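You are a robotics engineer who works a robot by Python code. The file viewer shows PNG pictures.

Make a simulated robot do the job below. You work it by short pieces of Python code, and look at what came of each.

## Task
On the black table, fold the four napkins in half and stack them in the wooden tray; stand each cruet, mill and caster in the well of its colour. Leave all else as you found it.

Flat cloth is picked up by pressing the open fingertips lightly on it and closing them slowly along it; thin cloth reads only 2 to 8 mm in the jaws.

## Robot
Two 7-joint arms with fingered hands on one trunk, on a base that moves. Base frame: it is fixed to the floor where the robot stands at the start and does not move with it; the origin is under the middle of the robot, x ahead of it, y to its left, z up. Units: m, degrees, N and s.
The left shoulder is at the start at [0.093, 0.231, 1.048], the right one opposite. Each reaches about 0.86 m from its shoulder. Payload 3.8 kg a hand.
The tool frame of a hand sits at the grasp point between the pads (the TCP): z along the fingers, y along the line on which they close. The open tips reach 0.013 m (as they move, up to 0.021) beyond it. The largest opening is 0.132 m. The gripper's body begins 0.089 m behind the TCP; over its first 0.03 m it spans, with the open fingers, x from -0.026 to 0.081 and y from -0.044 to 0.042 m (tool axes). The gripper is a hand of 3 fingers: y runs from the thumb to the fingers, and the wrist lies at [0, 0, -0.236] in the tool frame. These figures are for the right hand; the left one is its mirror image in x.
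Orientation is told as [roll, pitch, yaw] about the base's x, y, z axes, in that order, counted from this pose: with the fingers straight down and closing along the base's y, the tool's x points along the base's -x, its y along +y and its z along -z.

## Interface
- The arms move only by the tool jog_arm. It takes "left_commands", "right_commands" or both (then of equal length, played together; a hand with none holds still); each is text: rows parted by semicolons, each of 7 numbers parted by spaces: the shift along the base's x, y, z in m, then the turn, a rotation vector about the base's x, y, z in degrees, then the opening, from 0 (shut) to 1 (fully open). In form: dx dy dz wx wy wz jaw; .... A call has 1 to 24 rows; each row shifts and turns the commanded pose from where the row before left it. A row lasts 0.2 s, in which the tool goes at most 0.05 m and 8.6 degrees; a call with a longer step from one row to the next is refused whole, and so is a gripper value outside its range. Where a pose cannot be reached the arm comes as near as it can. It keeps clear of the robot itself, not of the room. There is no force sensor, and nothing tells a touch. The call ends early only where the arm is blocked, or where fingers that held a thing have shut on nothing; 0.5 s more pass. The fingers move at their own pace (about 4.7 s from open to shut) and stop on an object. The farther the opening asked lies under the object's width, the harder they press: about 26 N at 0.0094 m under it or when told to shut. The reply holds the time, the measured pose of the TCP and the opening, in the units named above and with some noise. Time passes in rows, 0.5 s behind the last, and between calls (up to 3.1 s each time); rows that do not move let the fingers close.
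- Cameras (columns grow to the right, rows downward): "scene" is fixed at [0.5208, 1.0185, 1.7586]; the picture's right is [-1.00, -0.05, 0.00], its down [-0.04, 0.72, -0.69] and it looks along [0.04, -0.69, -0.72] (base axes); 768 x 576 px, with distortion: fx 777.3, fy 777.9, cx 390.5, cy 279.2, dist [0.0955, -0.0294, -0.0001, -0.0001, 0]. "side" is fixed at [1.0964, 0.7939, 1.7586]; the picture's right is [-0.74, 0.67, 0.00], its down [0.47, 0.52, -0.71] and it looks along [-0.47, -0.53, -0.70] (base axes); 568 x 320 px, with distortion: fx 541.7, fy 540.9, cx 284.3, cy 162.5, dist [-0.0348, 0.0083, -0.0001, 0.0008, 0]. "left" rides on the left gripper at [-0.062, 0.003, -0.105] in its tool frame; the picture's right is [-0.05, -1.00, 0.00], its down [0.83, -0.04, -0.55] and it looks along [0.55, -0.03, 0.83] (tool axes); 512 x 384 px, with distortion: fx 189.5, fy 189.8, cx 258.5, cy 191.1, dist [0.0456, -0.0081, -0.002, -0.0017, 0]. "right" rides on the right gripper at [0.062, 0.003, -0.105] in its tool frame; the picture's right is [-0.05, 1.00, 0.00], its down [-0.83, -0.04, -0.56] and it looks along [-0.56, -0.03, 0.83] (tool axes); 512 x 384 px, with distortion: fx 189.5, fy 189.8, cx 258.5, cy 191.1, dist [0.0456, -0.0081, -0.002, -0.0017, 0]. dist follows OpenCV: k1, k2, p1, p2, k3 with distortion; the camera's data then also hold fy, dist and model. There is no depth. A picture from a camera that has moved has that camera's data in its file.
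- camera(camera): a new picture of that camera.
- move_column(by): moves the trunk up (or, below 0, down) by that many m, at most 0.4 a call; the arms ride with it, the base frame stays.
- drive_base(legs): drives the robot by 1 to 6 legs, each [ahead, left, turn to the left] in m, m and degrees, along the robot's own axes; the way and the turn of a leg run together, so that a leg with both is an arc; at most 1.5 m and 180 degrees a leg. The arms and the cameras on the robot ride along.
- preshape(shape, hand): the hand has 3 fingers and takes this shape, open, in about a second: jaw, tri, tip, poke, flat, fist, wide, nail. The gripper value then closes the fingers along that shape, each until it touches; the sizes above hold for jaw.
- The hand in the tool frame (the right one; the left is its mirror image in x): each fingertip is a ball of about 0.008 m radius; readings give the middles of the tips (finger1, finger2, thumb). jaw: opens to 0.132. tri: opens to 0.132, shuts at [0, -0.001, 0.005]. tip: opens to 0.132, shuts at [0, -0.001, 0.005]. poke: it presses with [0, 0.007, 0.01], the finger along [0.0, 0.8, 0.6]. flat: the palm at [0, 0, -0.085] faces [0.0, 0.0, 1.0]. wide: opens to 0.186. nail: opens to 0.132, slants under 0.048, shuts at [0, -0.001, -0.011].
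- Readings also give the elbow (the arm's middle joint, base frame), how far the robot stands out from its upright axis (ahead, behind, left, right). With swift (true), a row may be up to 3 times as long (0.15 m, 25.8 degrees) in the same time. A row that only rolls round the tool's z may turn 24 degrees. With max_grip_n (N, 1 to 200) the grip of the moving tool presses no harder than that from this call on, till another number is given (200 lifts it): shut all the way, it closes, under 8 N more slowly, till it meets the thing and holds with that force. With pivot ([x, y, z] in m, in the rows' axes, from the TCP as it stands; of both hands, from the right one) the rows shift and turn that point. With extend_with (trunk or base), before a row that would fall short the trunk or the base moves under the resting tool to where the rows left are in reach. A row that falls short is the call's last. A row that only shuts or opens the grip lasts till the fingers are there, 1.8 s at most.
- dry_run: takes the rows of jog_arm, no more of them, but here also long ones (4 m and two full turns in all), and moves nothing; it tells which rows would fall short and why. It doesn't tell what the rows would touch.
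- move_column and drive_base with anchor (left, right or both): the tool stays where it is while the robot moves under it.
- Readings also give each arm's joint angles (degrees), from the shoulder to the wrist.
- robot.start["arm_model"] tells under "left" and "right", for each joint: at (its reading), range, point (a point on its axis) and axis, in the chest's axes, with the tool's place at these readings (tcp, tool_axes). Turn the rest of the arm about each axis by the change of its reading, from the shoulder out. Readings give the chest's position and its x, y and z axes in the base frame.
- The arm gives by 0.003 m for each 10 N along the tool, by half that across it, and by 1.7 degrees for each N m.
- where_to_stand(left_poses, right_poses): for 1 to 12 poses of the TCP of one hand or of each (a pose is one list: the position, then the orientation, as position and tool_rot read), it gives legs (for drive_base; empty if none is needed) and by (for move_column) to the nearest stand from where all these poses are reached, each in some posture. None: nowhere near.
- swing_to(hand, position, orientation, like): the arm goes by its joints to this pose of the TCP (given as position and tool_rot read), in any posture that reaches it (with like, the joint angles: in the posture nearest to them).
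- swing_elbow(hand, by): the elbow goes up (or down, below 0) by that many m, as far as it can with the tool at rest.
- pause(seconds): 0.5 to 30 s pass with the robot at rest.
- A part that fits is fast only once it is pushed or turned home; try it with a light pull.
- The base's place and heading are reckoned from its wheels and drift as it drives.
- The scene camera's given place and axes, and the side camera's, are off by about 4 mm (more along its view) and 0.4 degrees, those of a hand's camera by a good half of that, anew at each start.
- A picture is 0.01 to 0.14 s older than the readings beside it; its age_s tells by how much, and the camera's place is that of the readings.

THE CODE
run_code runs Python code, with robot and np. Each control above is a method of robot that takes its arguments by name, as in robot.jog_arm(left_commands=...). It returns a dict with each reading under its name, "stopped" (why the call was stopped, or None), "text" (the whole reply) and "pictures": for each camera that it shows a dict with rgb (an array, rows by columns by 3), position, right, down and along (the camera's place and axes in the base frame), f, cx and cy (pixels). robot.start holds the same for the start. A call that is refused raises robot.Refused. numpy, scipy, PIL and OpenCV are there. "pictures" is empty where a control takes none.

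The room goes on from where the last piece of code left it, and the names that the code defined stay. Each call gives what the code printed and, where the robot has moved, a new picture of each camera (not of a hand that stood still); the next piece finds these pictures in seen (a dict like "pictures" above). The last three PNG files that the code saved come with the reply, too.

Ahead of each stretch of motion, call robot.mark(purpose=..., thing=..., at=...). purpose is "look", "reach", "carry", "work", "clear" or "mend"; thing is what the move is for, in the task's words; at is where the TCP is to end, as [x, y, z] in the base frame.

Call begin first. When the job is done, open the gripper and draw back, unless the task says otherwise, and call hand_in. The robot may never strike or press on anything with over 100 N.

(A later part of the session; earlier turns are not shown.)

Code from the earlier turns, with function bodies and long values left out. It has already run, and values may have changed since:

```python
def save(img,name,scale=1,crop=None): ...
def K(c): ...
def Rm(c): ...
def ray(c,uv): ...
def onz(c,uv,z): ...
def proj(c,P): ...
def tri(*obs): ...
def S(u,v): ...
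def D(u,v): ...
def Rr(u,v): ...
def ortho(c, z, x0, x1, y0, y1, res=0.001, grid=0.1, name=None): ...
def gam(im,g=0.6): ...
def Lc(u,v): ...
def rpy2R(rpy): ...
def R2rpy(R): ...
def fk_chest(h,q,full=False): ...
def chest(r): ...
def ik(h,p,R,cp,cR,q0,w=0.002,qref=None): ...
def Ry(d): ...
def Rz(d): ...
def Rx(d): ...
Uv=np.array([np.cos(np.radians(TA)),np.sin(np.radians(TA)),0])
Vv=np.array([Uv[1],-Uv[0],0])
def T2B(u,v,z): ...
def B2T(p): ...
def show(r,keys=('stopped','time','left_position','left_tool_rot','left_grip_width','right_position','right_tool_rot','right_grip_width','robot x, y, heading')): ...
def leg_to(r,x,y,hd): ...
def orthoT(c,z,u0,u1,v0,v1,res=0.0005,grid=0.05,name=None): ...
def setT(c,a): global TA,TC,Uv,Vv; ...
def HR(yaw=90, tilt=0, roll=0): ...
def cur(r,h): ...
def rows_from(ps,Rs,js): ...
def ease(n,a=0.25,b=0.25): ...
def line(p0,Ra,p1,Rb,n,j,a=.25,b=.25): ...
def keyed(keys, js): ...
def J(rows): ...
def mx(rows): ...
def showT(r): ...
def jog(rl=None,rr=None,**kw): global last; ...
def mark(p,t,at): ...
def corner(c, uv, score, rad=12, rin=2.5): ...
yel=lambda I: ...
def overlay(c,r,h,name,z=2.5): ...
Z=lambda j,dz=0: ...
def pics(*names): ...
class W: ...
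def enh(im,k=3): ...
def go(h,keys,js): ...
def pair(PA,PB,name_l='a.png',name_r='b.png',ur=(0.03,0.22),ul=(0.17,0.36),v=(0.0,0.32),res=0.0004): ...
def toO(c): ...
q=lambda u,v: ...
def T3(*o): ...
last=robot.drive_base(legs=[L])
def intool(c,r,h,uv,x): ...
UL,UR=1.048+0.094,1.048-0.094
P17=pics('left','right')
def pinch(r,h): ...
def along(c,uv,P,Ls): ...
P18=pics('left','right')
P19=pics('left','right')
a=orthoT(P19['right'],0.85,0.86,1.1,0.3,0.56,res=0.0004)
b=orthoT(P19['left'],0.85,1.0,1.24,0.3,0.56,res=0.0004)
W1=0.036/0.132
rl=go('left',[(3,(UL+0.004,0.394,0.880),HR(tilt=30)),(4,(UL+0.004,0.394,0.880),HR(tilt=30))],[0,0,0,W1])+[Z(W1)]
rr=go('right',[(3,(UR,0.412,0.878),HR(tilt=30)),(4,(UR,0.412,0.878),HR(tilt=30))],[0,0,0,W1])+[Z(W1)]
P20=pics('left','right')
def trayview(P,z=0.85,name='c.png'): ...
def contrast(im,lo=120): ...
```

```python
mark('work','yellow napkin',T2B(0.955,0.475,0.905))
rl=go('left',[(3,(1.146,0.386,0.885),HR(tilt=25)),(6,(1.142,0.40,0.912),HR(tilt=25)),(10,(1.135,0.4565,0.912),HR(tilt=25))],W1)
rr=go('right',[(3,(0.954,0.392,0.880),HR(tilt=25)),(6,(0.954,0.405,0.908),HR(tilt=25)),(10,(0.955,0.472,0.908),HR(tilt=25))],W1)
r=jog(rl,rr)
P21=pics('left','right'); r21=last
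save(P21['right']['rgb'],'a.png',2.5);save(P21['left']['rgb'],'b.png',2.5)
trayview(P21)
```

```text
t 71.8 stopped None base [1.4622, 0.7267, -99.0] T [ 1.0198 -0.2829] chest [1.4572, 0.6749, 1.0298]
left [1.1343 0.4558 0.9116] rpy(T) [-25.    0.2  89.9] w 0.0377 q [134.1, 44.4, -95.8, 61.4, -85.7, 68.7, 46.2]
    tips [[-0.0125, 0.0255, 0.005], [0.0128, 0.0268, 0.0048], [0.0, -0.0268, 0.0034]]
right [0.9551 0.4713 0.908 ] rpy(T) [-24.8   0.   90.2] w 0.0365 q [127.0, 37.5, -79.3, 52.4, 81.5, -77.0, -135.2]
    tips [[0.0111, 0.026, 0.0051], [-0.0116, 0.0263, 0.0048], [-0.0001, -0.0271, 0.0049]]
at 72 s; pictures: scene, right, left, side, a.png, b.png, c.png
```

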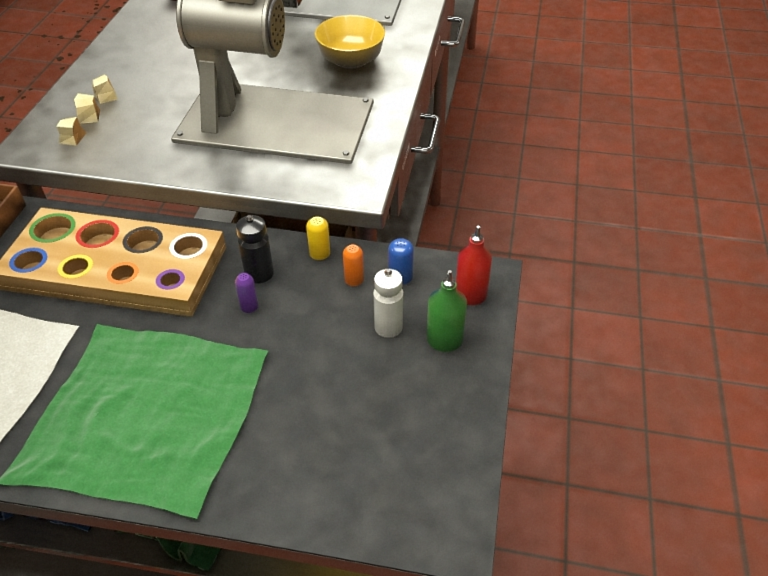

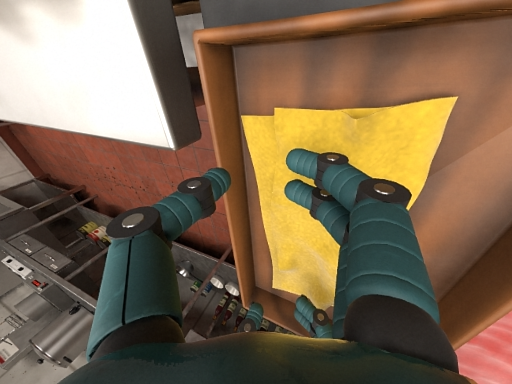

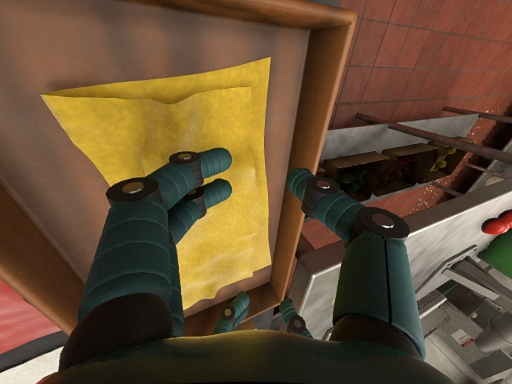

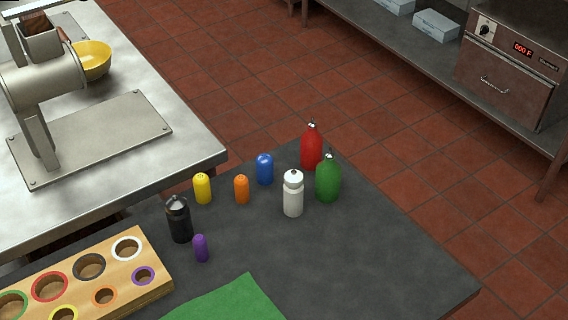

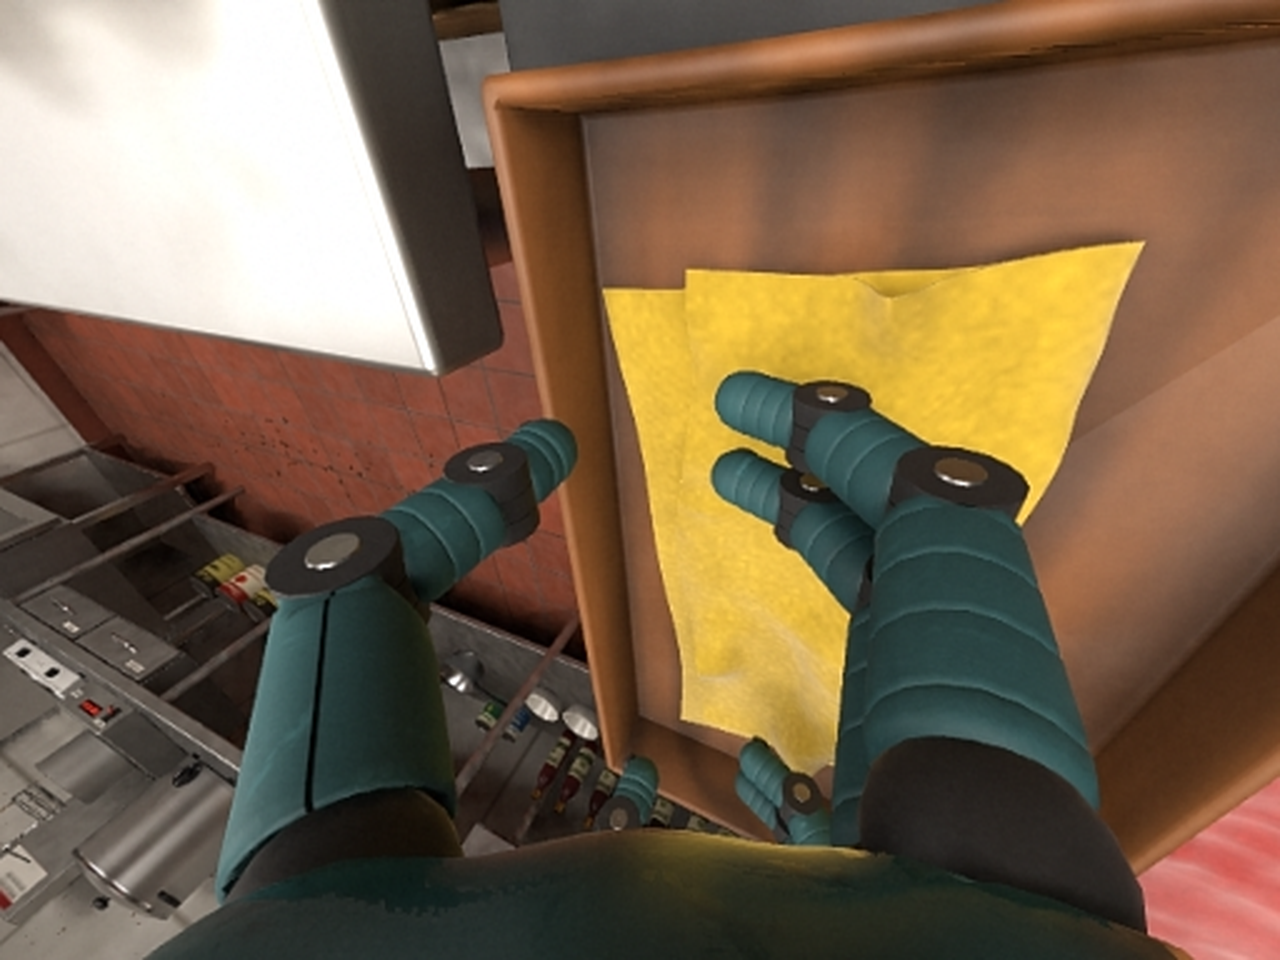

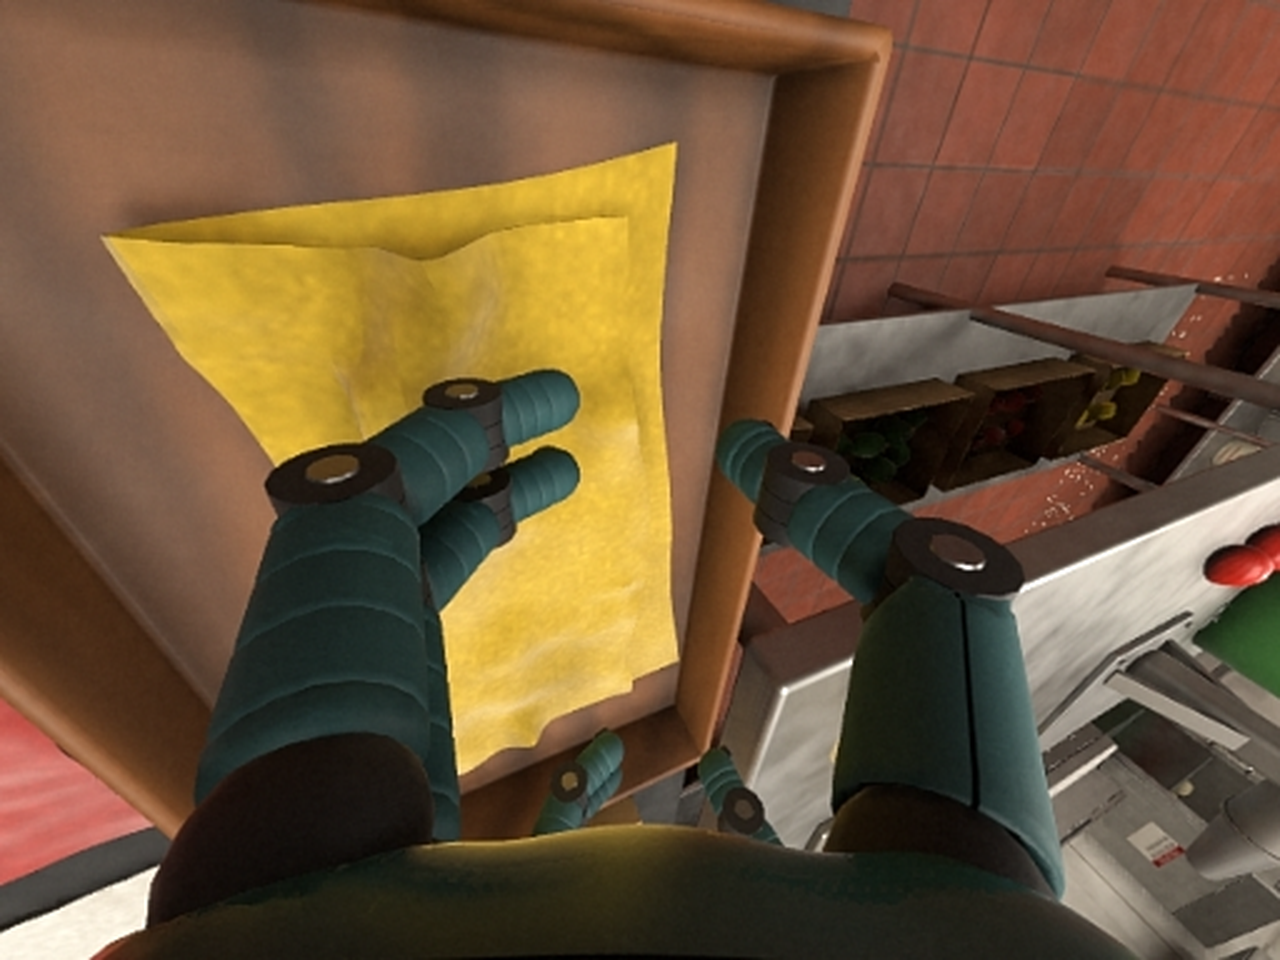

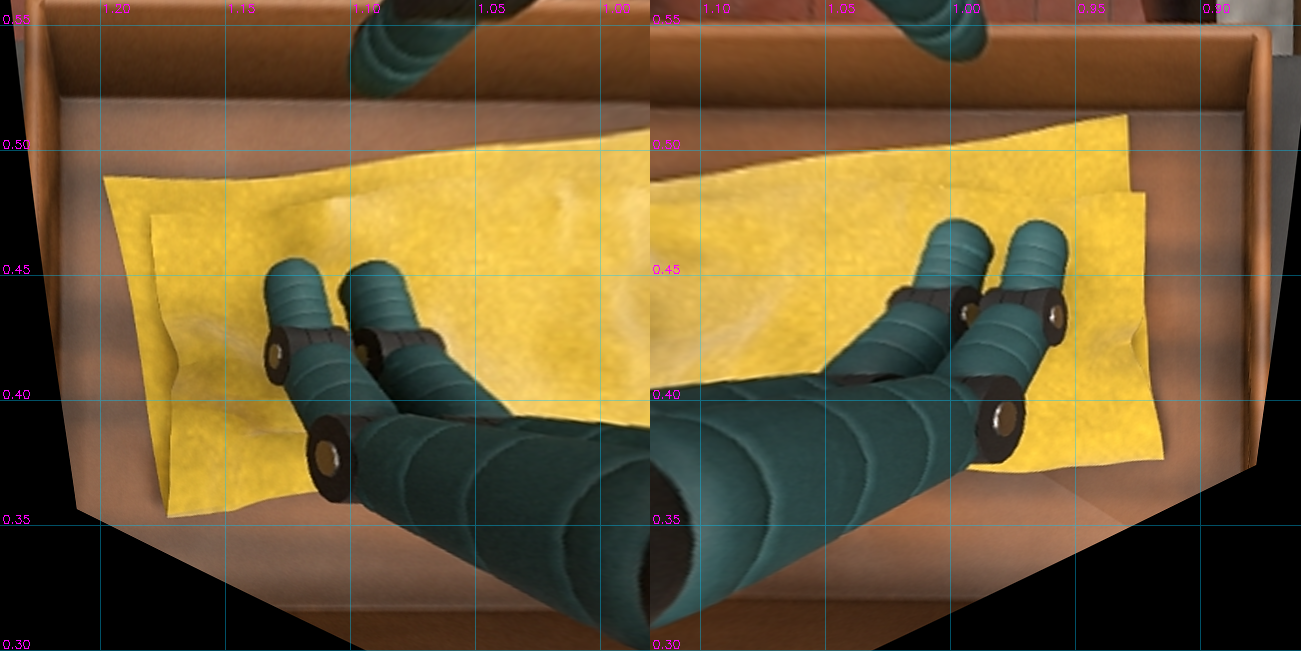

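```python
mark('work','yellow napkin',T2B(0.958,0.495,0.871))
rl=go('left',[(4,(1.140,0.4565,0.8755),HR(tilt=25)),(8,(1.152,0.4685,0.8755),HR(tilt=25))],W1)
rr=go('right',[(4,(0.955,0.472,0.871),HR(tilt=25)),(8,(0.958,0.496,0.871),HR(tilt=25))],W1)
r=jog(rl,rr)
P22=pics('left','right'); r22=last
trayview(P22)
```

```text
t 73.9 stopped None base [1.4622, 0.7267, -99.0] T [ 1.0198 -0.2829] chest [1.4572, 0.6749, 1.0298]
left [1.1522 0.469  0.8761] rpy(T) [-24.9  -0.3  89.9] w 0.0374 q [130.3, 44.0, -96.2, 58.9, -87.0, 65.7, 43.9]
    tips [[-0.0125, 0.0255, 0.005], [0.0116, 0.0255, 0.0059], [0.0, -0.0268, 0.0034]]
right [0.9583 0.4963 0.8709] rpy(T) [-25.1   0.   90.3] w 0.0348 q [124.0, 31.3, -78.6, 40.7, 80.0, -72.8, -141.0]
    tips [[0.0111, 0.026, 0.0051], [-0.0116, 0.0263, 0.0048], [0.0, -0.0264, 0.0035]]
at 74 s; pictures: scene, right, left, side, c.png
```

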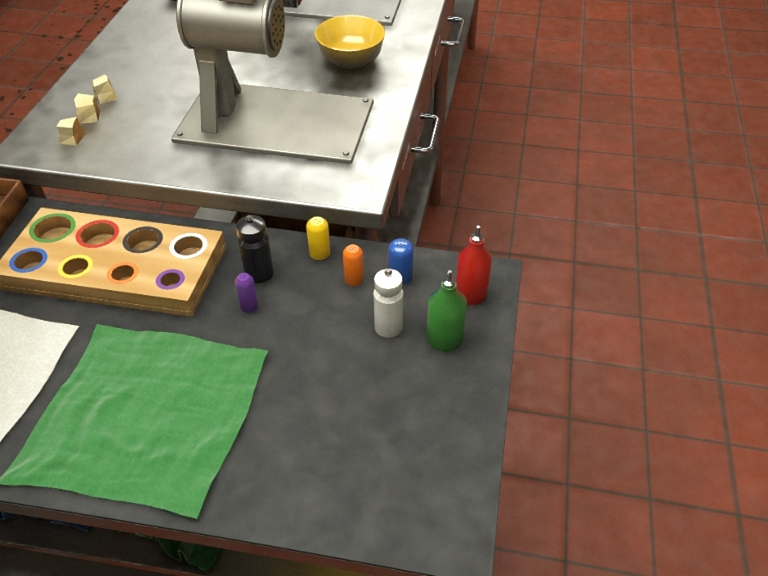

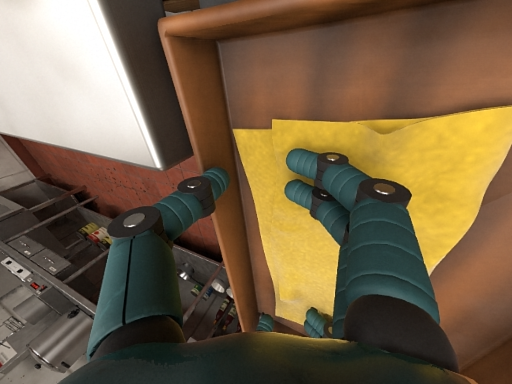

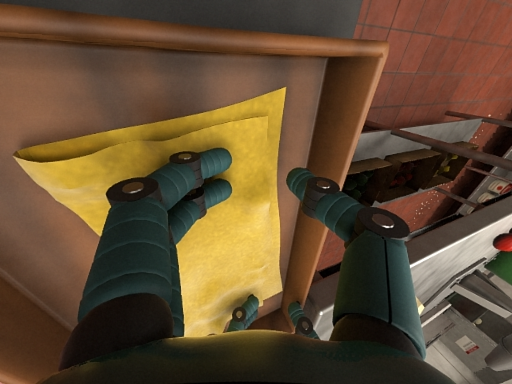

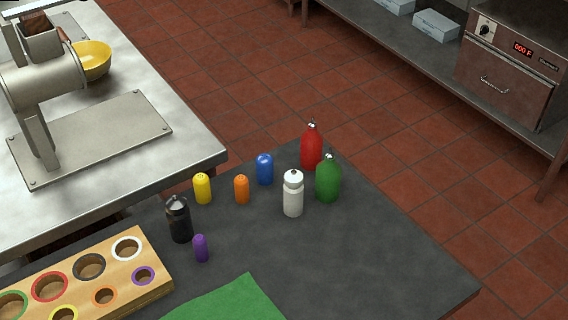

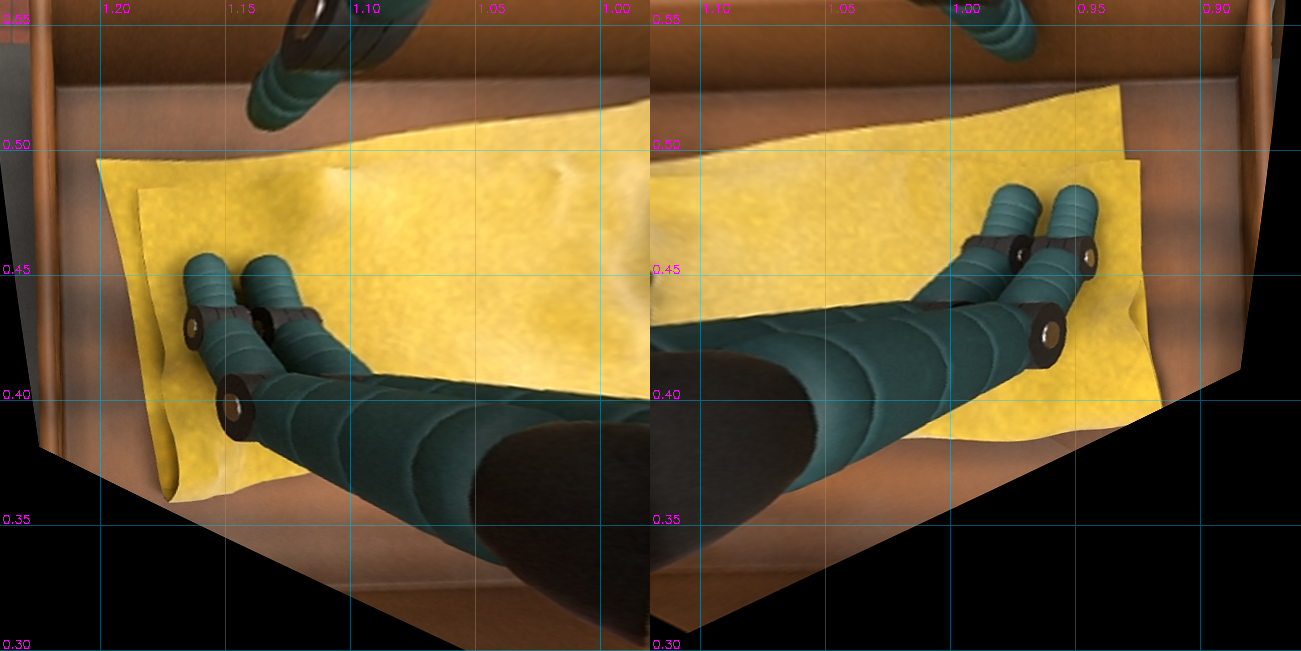

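```python
mark('mend','yellow napkin',T2B(0.957,0.466,0.861))
W2=0.015/0.132
rr=go('right',[(2,(0.958,0.488,0.876),HR(tilt=25)),(5,(0.955,0.464,0.874),HR(tilt=25)),(8,(0.955,0.464,0.8605),HR(tilt=25))],W2)
r=jog(None,rr)
P23=pics('left','right'); r23=last
trayview(P23)
```

```text
t 76.2 stopped None base [1.4622, 0.7267, -99.0] T [ 1.0198 -0.2829] chest [1.4569, 0.6746, 1.0287]
left [1.1524 0.4691 0.8758] rpy(T) [-24.9  -0.3  89.9] w 0.0374 q [130.5, 44.1, -96.2, 58.9, -87.0, 65.8, 43.9]
    tips [[-0.0125, 0.0255, 0.005], [0.0116, 0.0255, 0.0059], [0.0, -0.0268, 0.0034]]
right [0.9548 0.4641 0.8615] rpy(T) [-24.9   0.   89.7] w 0.0151 q [123.5, 39.0, -81.5, 58.2, 79.5, -73.1, -130.0]
    tips [[0.012, 0.0149, 0.0051], [-0.0118, 0.0144, 0.0043], [-0.0007, -0.0168, 0.0035]]
at 76 s; pictures: scene, right, side, c.png
```

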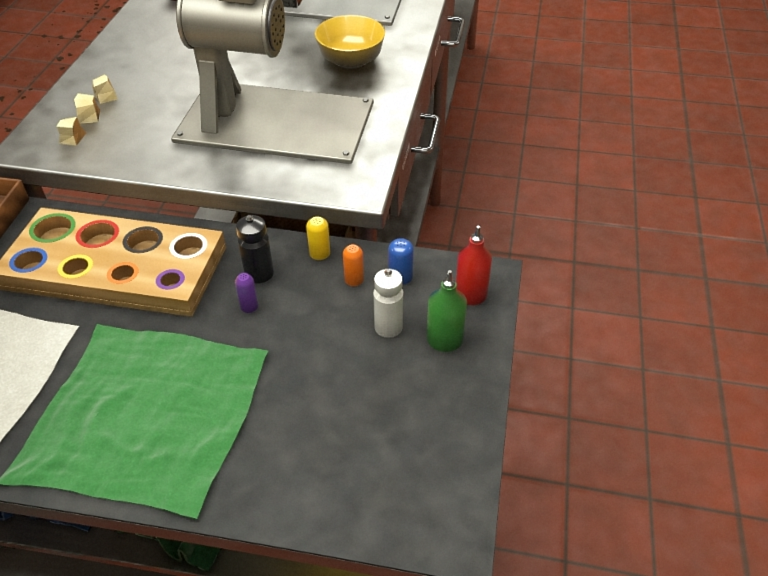

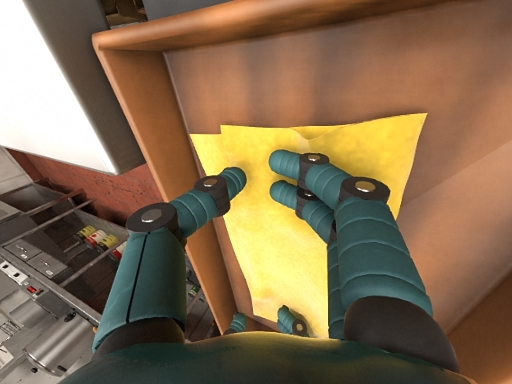

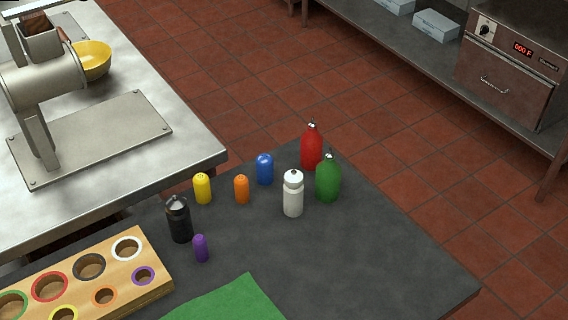

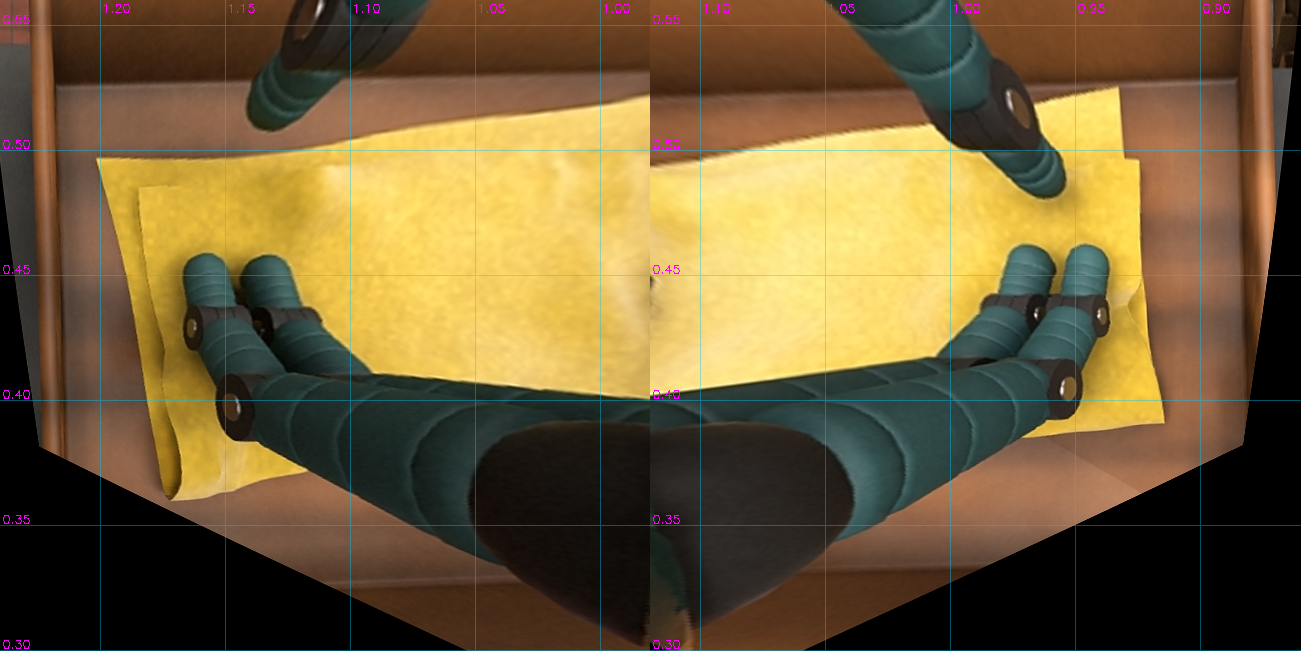

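```python
mark('work','yellow napkin',T2B(0.957,0.486,0.862))
def rel(dT,j):  # row from a shift in table axes
    d=dT[0]*Uv+dT[1]*Vv+np.array([0,0,dT[2]]); return '%.5f %.5f %.5f 0 0 0 %.4f'%(*d,j)
rr=[rel((0,0.002,0.0012),W2)]+[rel((0.0005,0.004,0),W2)]*5
r=jog(None,rr)
P24=pics('left','right'); r24=last
trayview(P24)
```

```text
t 77.8 stopped None base [1.4622, 0.7267, -99.0] T [ 1.0198 -0.2829] chest [1.4569, 0.6744, 1.0287]
left [1.1523 0.4692 0.8757] rpy(T) [-24.9  -0.3  89.9] w 0.0374 q [130.5, 44.1, -96.2, 58.9, -87.0, 65.8, 43.9]
    tips [[-0.0125, 0.0255, 0.005], [0.0116, 0.0255, 0.0059], [0.0, -0.0268, 0.0034]]
right [0.957  0.4861 0.8618] rpy(T) [-24.7   0.1  89.7] w 0.0149 q [123.7, 33.9, -80.5, 46.7, 80.4, -72.6, -136.7]
    tips [[0.0116, 0.0163, 0.0052], [-0.0118, 0.0144, 0.0043], [-0.0007, -0.0168, 0.0035]]
at 78 s; pictures: scene, right, side, c.png
```

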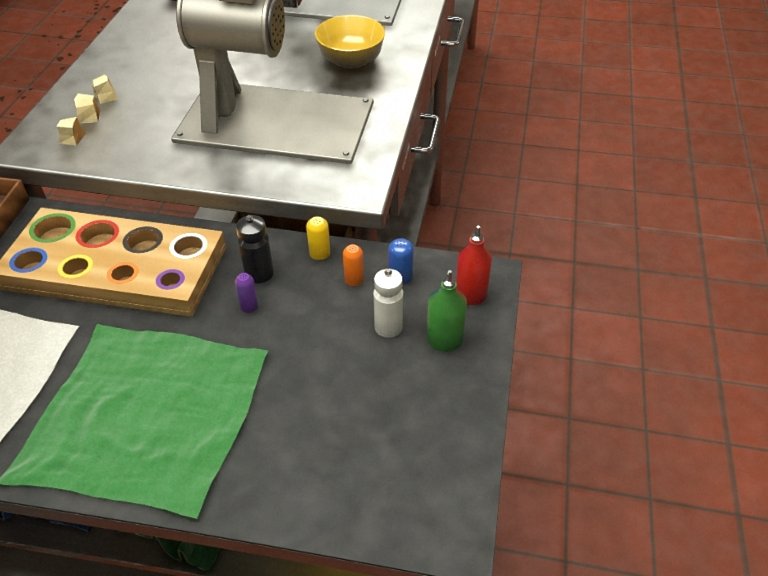

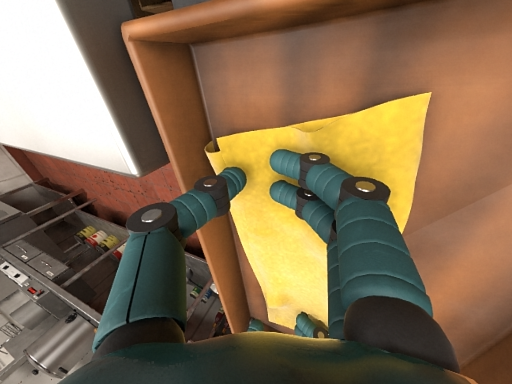

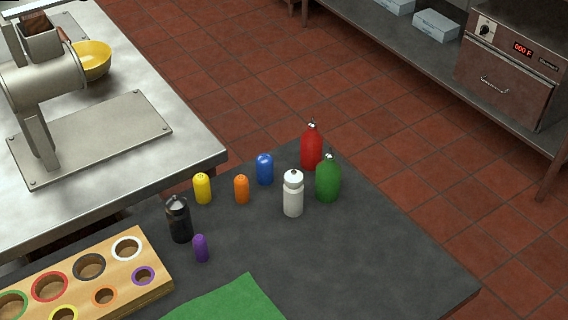

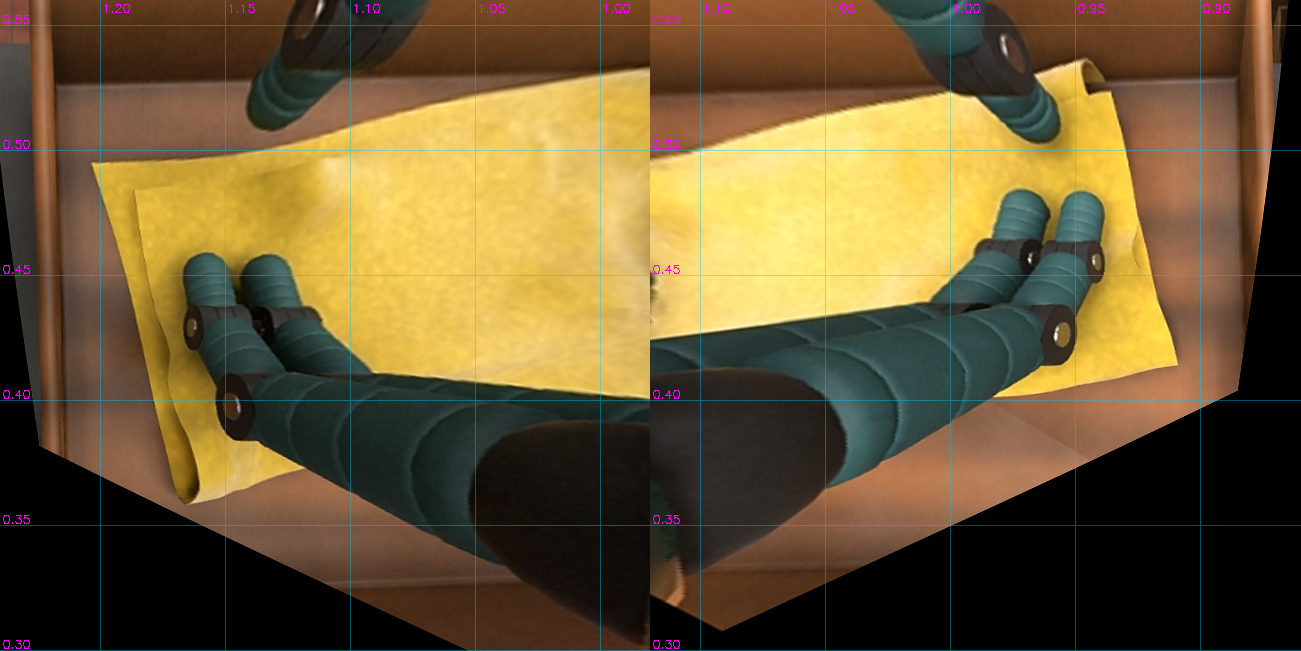

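```python
mark('mend','yellow napkin',T2B(0.955,0.444,0.862))
rr=[rel((-0.0004,-d,0),W2) for d in (0.004,0.007,0.007,0.007,0.007,0.006,0.004)]
r=jog(None,rr)
P25=pics('left','right'); r25=last
trayview(P25)
```

```text
t 79.6 stopped None base [1.4622, 0.7267, -99.0] T [ 1.0198 -0.2829] chest [1.4569, 0.6744, 1.0287]
left [1.1524 0.4692 0.8757] rpy(T) [-24.9  -0.3  89.9] w 0.0374 q [130.5, 44.1, -96.2, 58.9, -87.0, 65.8, 43.9]
    tips [[-0.0125, 0.0255, 0.005], [0.0116, 0.0255, 0.0059], [0.0, -0.0268, 0.0034]]
right [0.9543 0.4442 0.8623] rpy(T) [-25.    0.   89.7] w 0.0149 q [123.0, 42.4, -80.6, 66.5, 77.8, -74.6, -125.1]
    tips [[0.0124, 0.0153, 0.0053], [-0.0118, 0.0144, 0.0043], [-0.0007, -0.0168, 0.0035]]
at 80 s; pictures: scene, right, side, c.png
```

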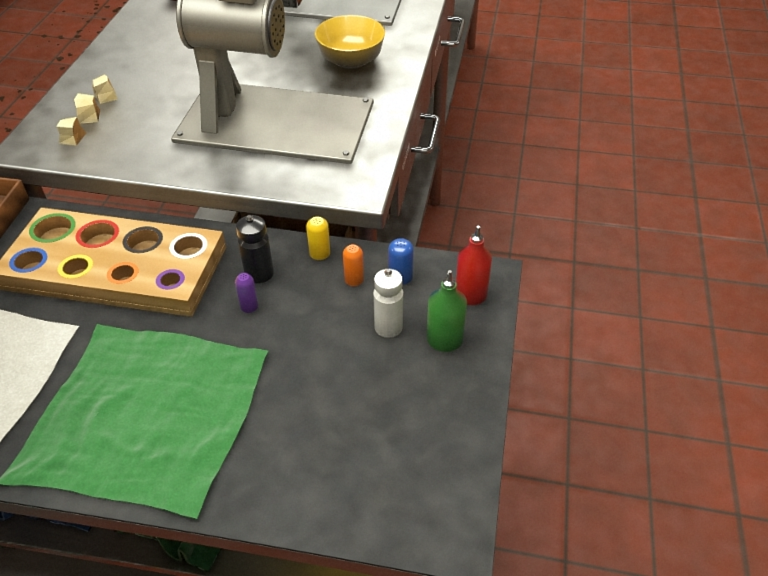

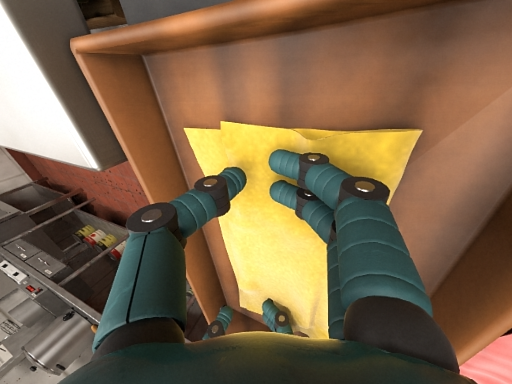

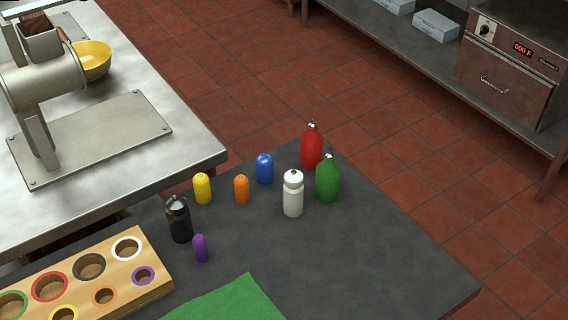

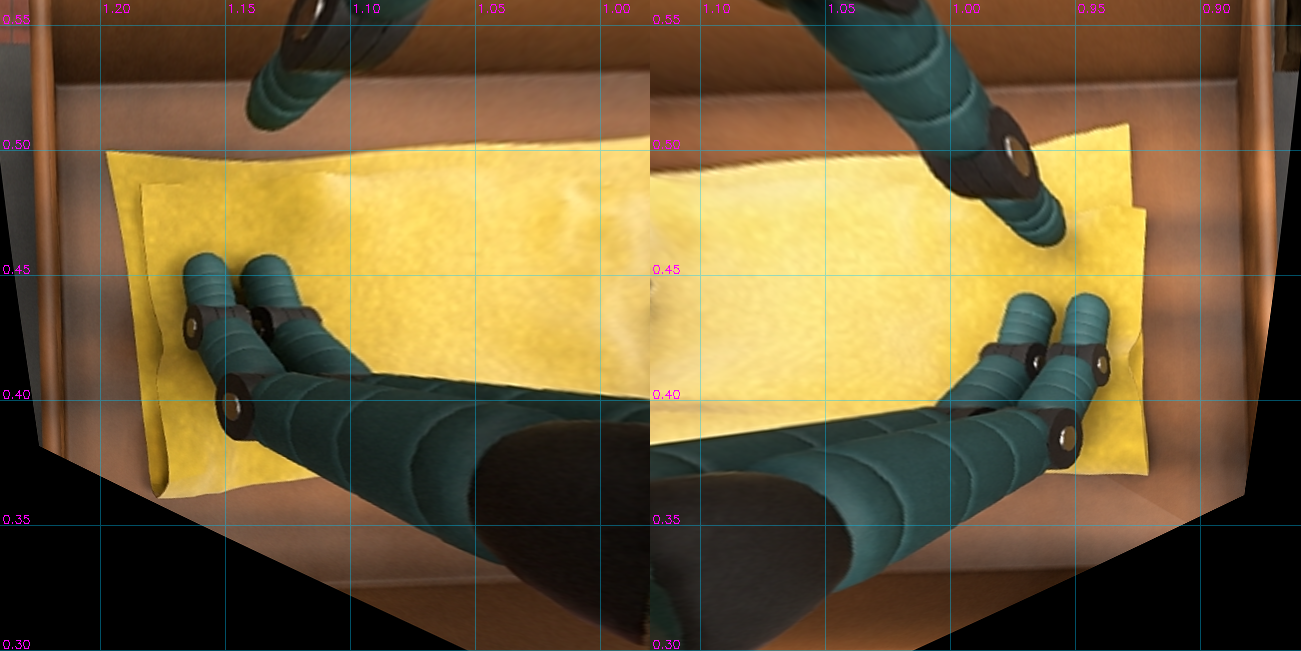

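```python
mark('reach','red napkin',T2B(0.997,0.148,0.85))
W0=0.088/0.132
rl=go('left',[(3,(1.152,0.460,0.915),HR(tilt=24)),(8,(1.170,0.30,0.945),HR(tilt=10)),(14,(1.186,0.148,0.92),HR())],[W1]*2+[W0]*12)
rr=go('right',[(3,(0.956,0.440,0.910),HR(tilt=24)),(8,(0.978,0.30,0.945),HR(tilt=10)),(14,(0.997,0.148,0.92),HR())],[W2]*2+[W0]*12)
print(mx(rl),mx(rr))
r=jog(rl,rr)
P26=pics('left','right'); r26=last
def napview(P,uc,name='c.png',zl=0.845,zr=0.842,res=0.0006):
    a=orthoT(P['right'],zr,uc-0.2,uc+0.2,-0.02,0.35,res=res);b=orthoT(P['left'],zl,uc-0.2,uc+0.2,-0.02,0.35,res=res)
    save(np.hstack([b,a]),name)
napview(P26,1.09)
```

```text
(14, np.float64(0.0408), np.float64(3.51)) (14, np.float64(0.0369), np.float64(3.5))
t 82.8 stopped None base [1.4622, 0.7267, -99.0] T [ 1.0198 -0.2829] chest [1.4571, 0.6747, 1.0294]
left [1.1858 0.148  0.92  ] rpy(T) [-0.3  0.1 90.2] w 0.0874 q [143.1, 75.1, -93.2, 120.2, -66.2, 83.7, 71.5]
    tips [[-0.0117, 0.0522, 0.0047], [0.0117, 0.0525, 0.0049], [0.0006, -0.0532, 0.0038]]
right [0.9972 0.1481 0.9197] rpy(T) [ 0.  -0.2 90. ] w 0.0857 q [130.1, 51.4, -72.3, 110.0, 107.5, -93.7, -90.5]
    tips [[0.0124, 0.0515, 0.0064], [-0.0122, 0.0519, 0.0052], [0.0001, -0.0526, 0.0053]]
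at 83 s; pictures: scene, right, left, side, c.png
```

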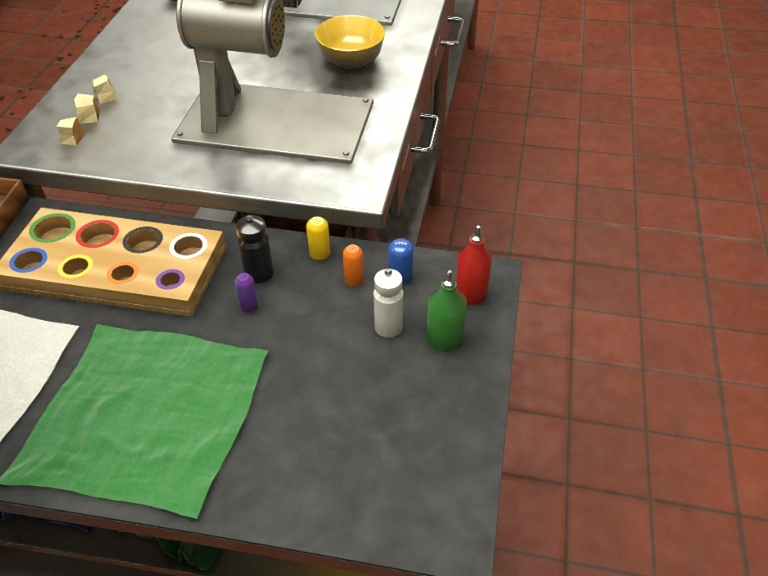

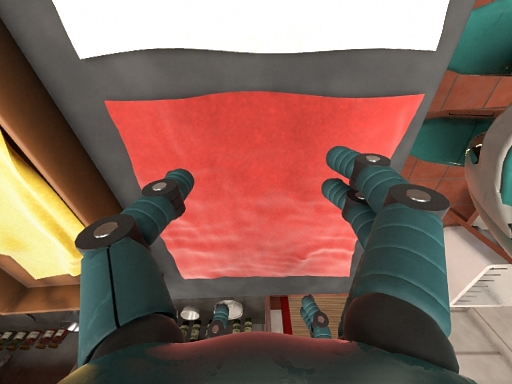

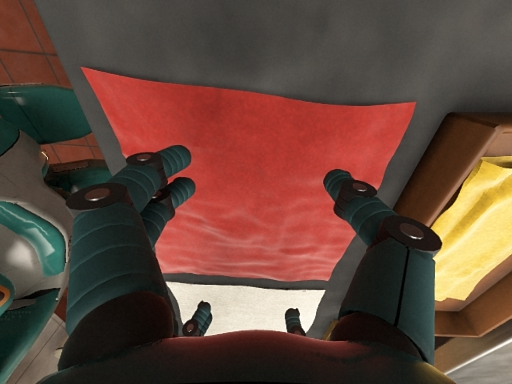

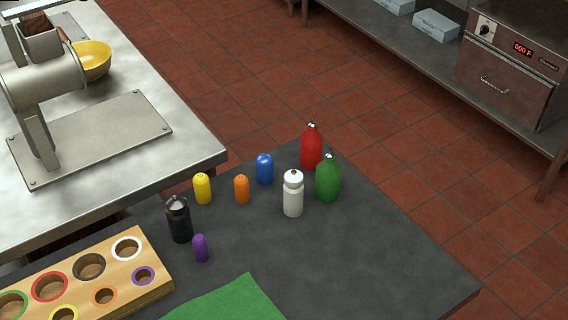

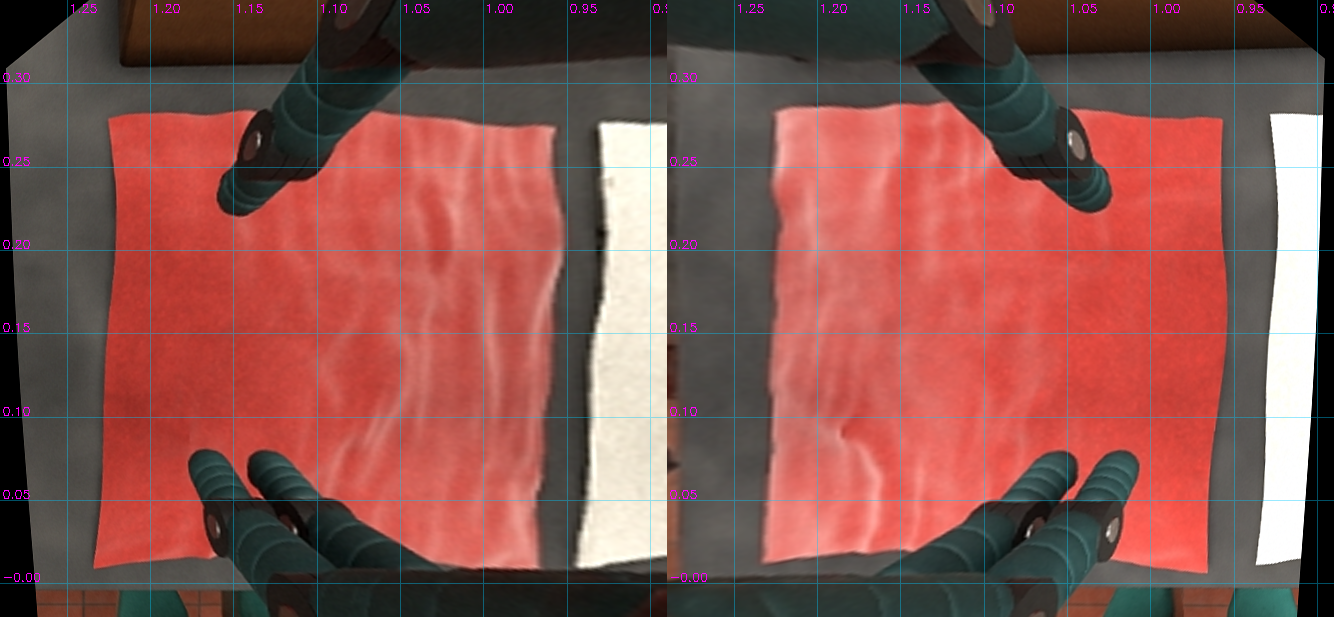

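```python
ZL,ZR=0.8535,0.849
rl=line(*cur(last,'left'),T2B(1.1885,0.147,ZL),HR(),7,W0,a=.2,b=.7)
rr=line(*cur(last,'right'),T2B(0.995,0.1435,ZR),HR(),7,W0,a=.2,b=.7)
r=jog(rl,rr); print('lag',last['left_position'][2]-ZL,last['right_position'][2]-ZR)
P27=pics('left','right'); r27=last
```

```text
t 84.4 stopped None base [1.4622, 0.7267, -99.0] T [ 1.0198 -0.2829] chest [1.457, 0.6752, 1.0296]
left [1.1884 0.1469 0.8561] rpy(T) [ 0.4  0.2 90.1] w 0.0871 q [137.2, 74.1, -97.6, 123.3, -73.5, 76.5, 73.3]
    tips [[-0.0117, 0.0522, 0.0047], [0.0117, 0.0525, 0.0049], [0.0006, -0.0532, 0.0038]]
right [0.9952 0.1439 0.8521] rpy(T) [ 0.   0.2 90. ] w 0.0857 q [124.2, 50.5, -76.7, 114.1, 100.1, -88.1, -88.2]
    tips [[0.0117, 0.0515, 0.0049], [-0.0122, 0.0519, 0.0052], [-0.0011, -0.0531, 0.0043]]
lag 0.0025999999999999357 0.0030999999999999917
at 84 s; pictures: scene, right, left, side
```

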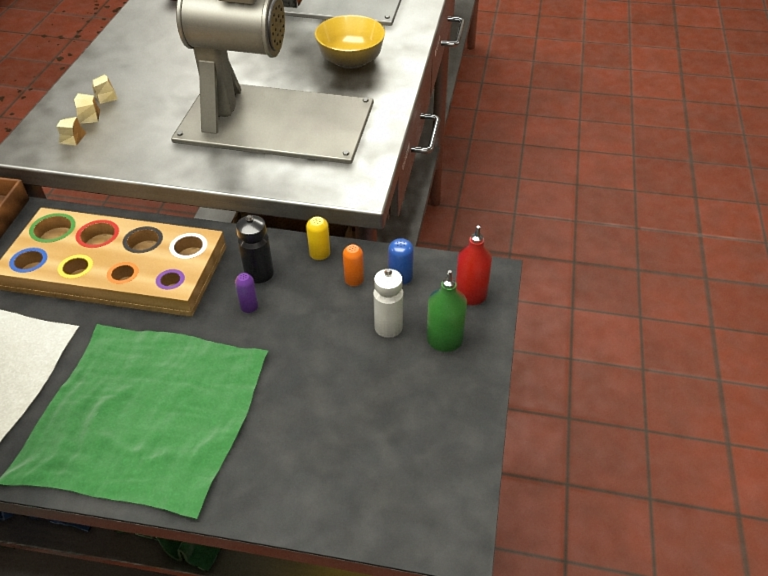

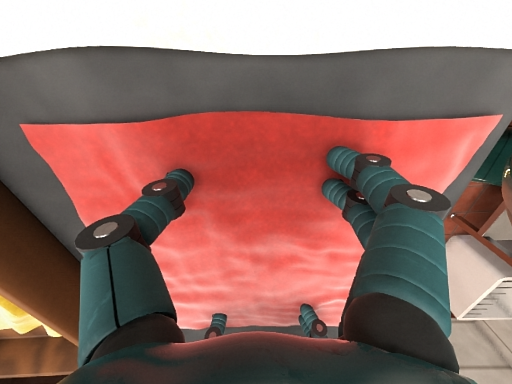

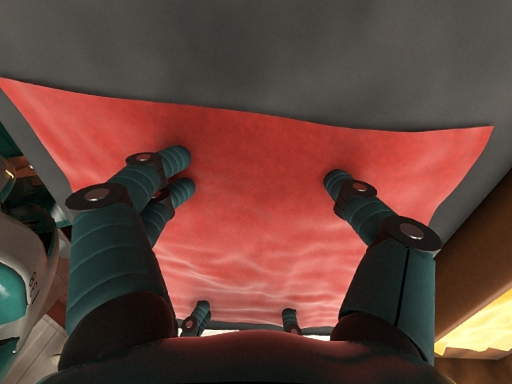

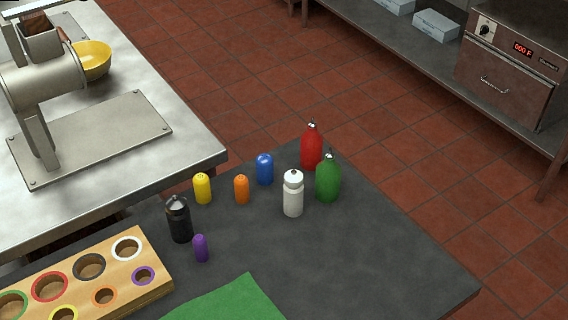

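```python
mark('work','red napkin',T2B(0.995,0.1435,0.85))
r=jog([Z(0)]*3,[Z(0)]*3)
P28=pics('left','right'); r28=last
save(P28['right']['rgb'],'a.png',3,(40,60,460,340));save(P28['left']['rgb'],'b.png',3,(30,60,470,340))
napview(P28,1.09)
```

```text
t 88.1 stopped stopped in row 3 (left hand): the held thing left the tool; the commanded pose is now the measured one base [1.4622, 0.7267, -99.0] T [ 1.0198 -0.2829] chest [1.4571, 0.6756, 1.0295]
left [1.1881 0.1465 0.8572] rpy(T) [ 0.2  0.  90.1] w 0.0065 q [137.4, 74.0, -97.5, 123.5, -73.5, 76.6, 73.6]
    tips [[-0.0119, 0.0119, 0.0054], [0.0117, 0.0117, 0.0058], [-0.0004, -0.0126, 0.0036]]
right [0.9957 0.1431 0.8498] rpy(T) [-0.1  0.2 90. ] w 0.0158 q [124.0, 50.4, -76.9, 114.3, 99.8, -87.9, -88.0]
    tips [[0.0125, 0.006, 0.0006], [-0.012, 0.0059, 0.0002], [-0.0003, -0.007, -0.0012]]
at 89 s; pictures: scene, right, left, side, a.png, b.png, c.png
```

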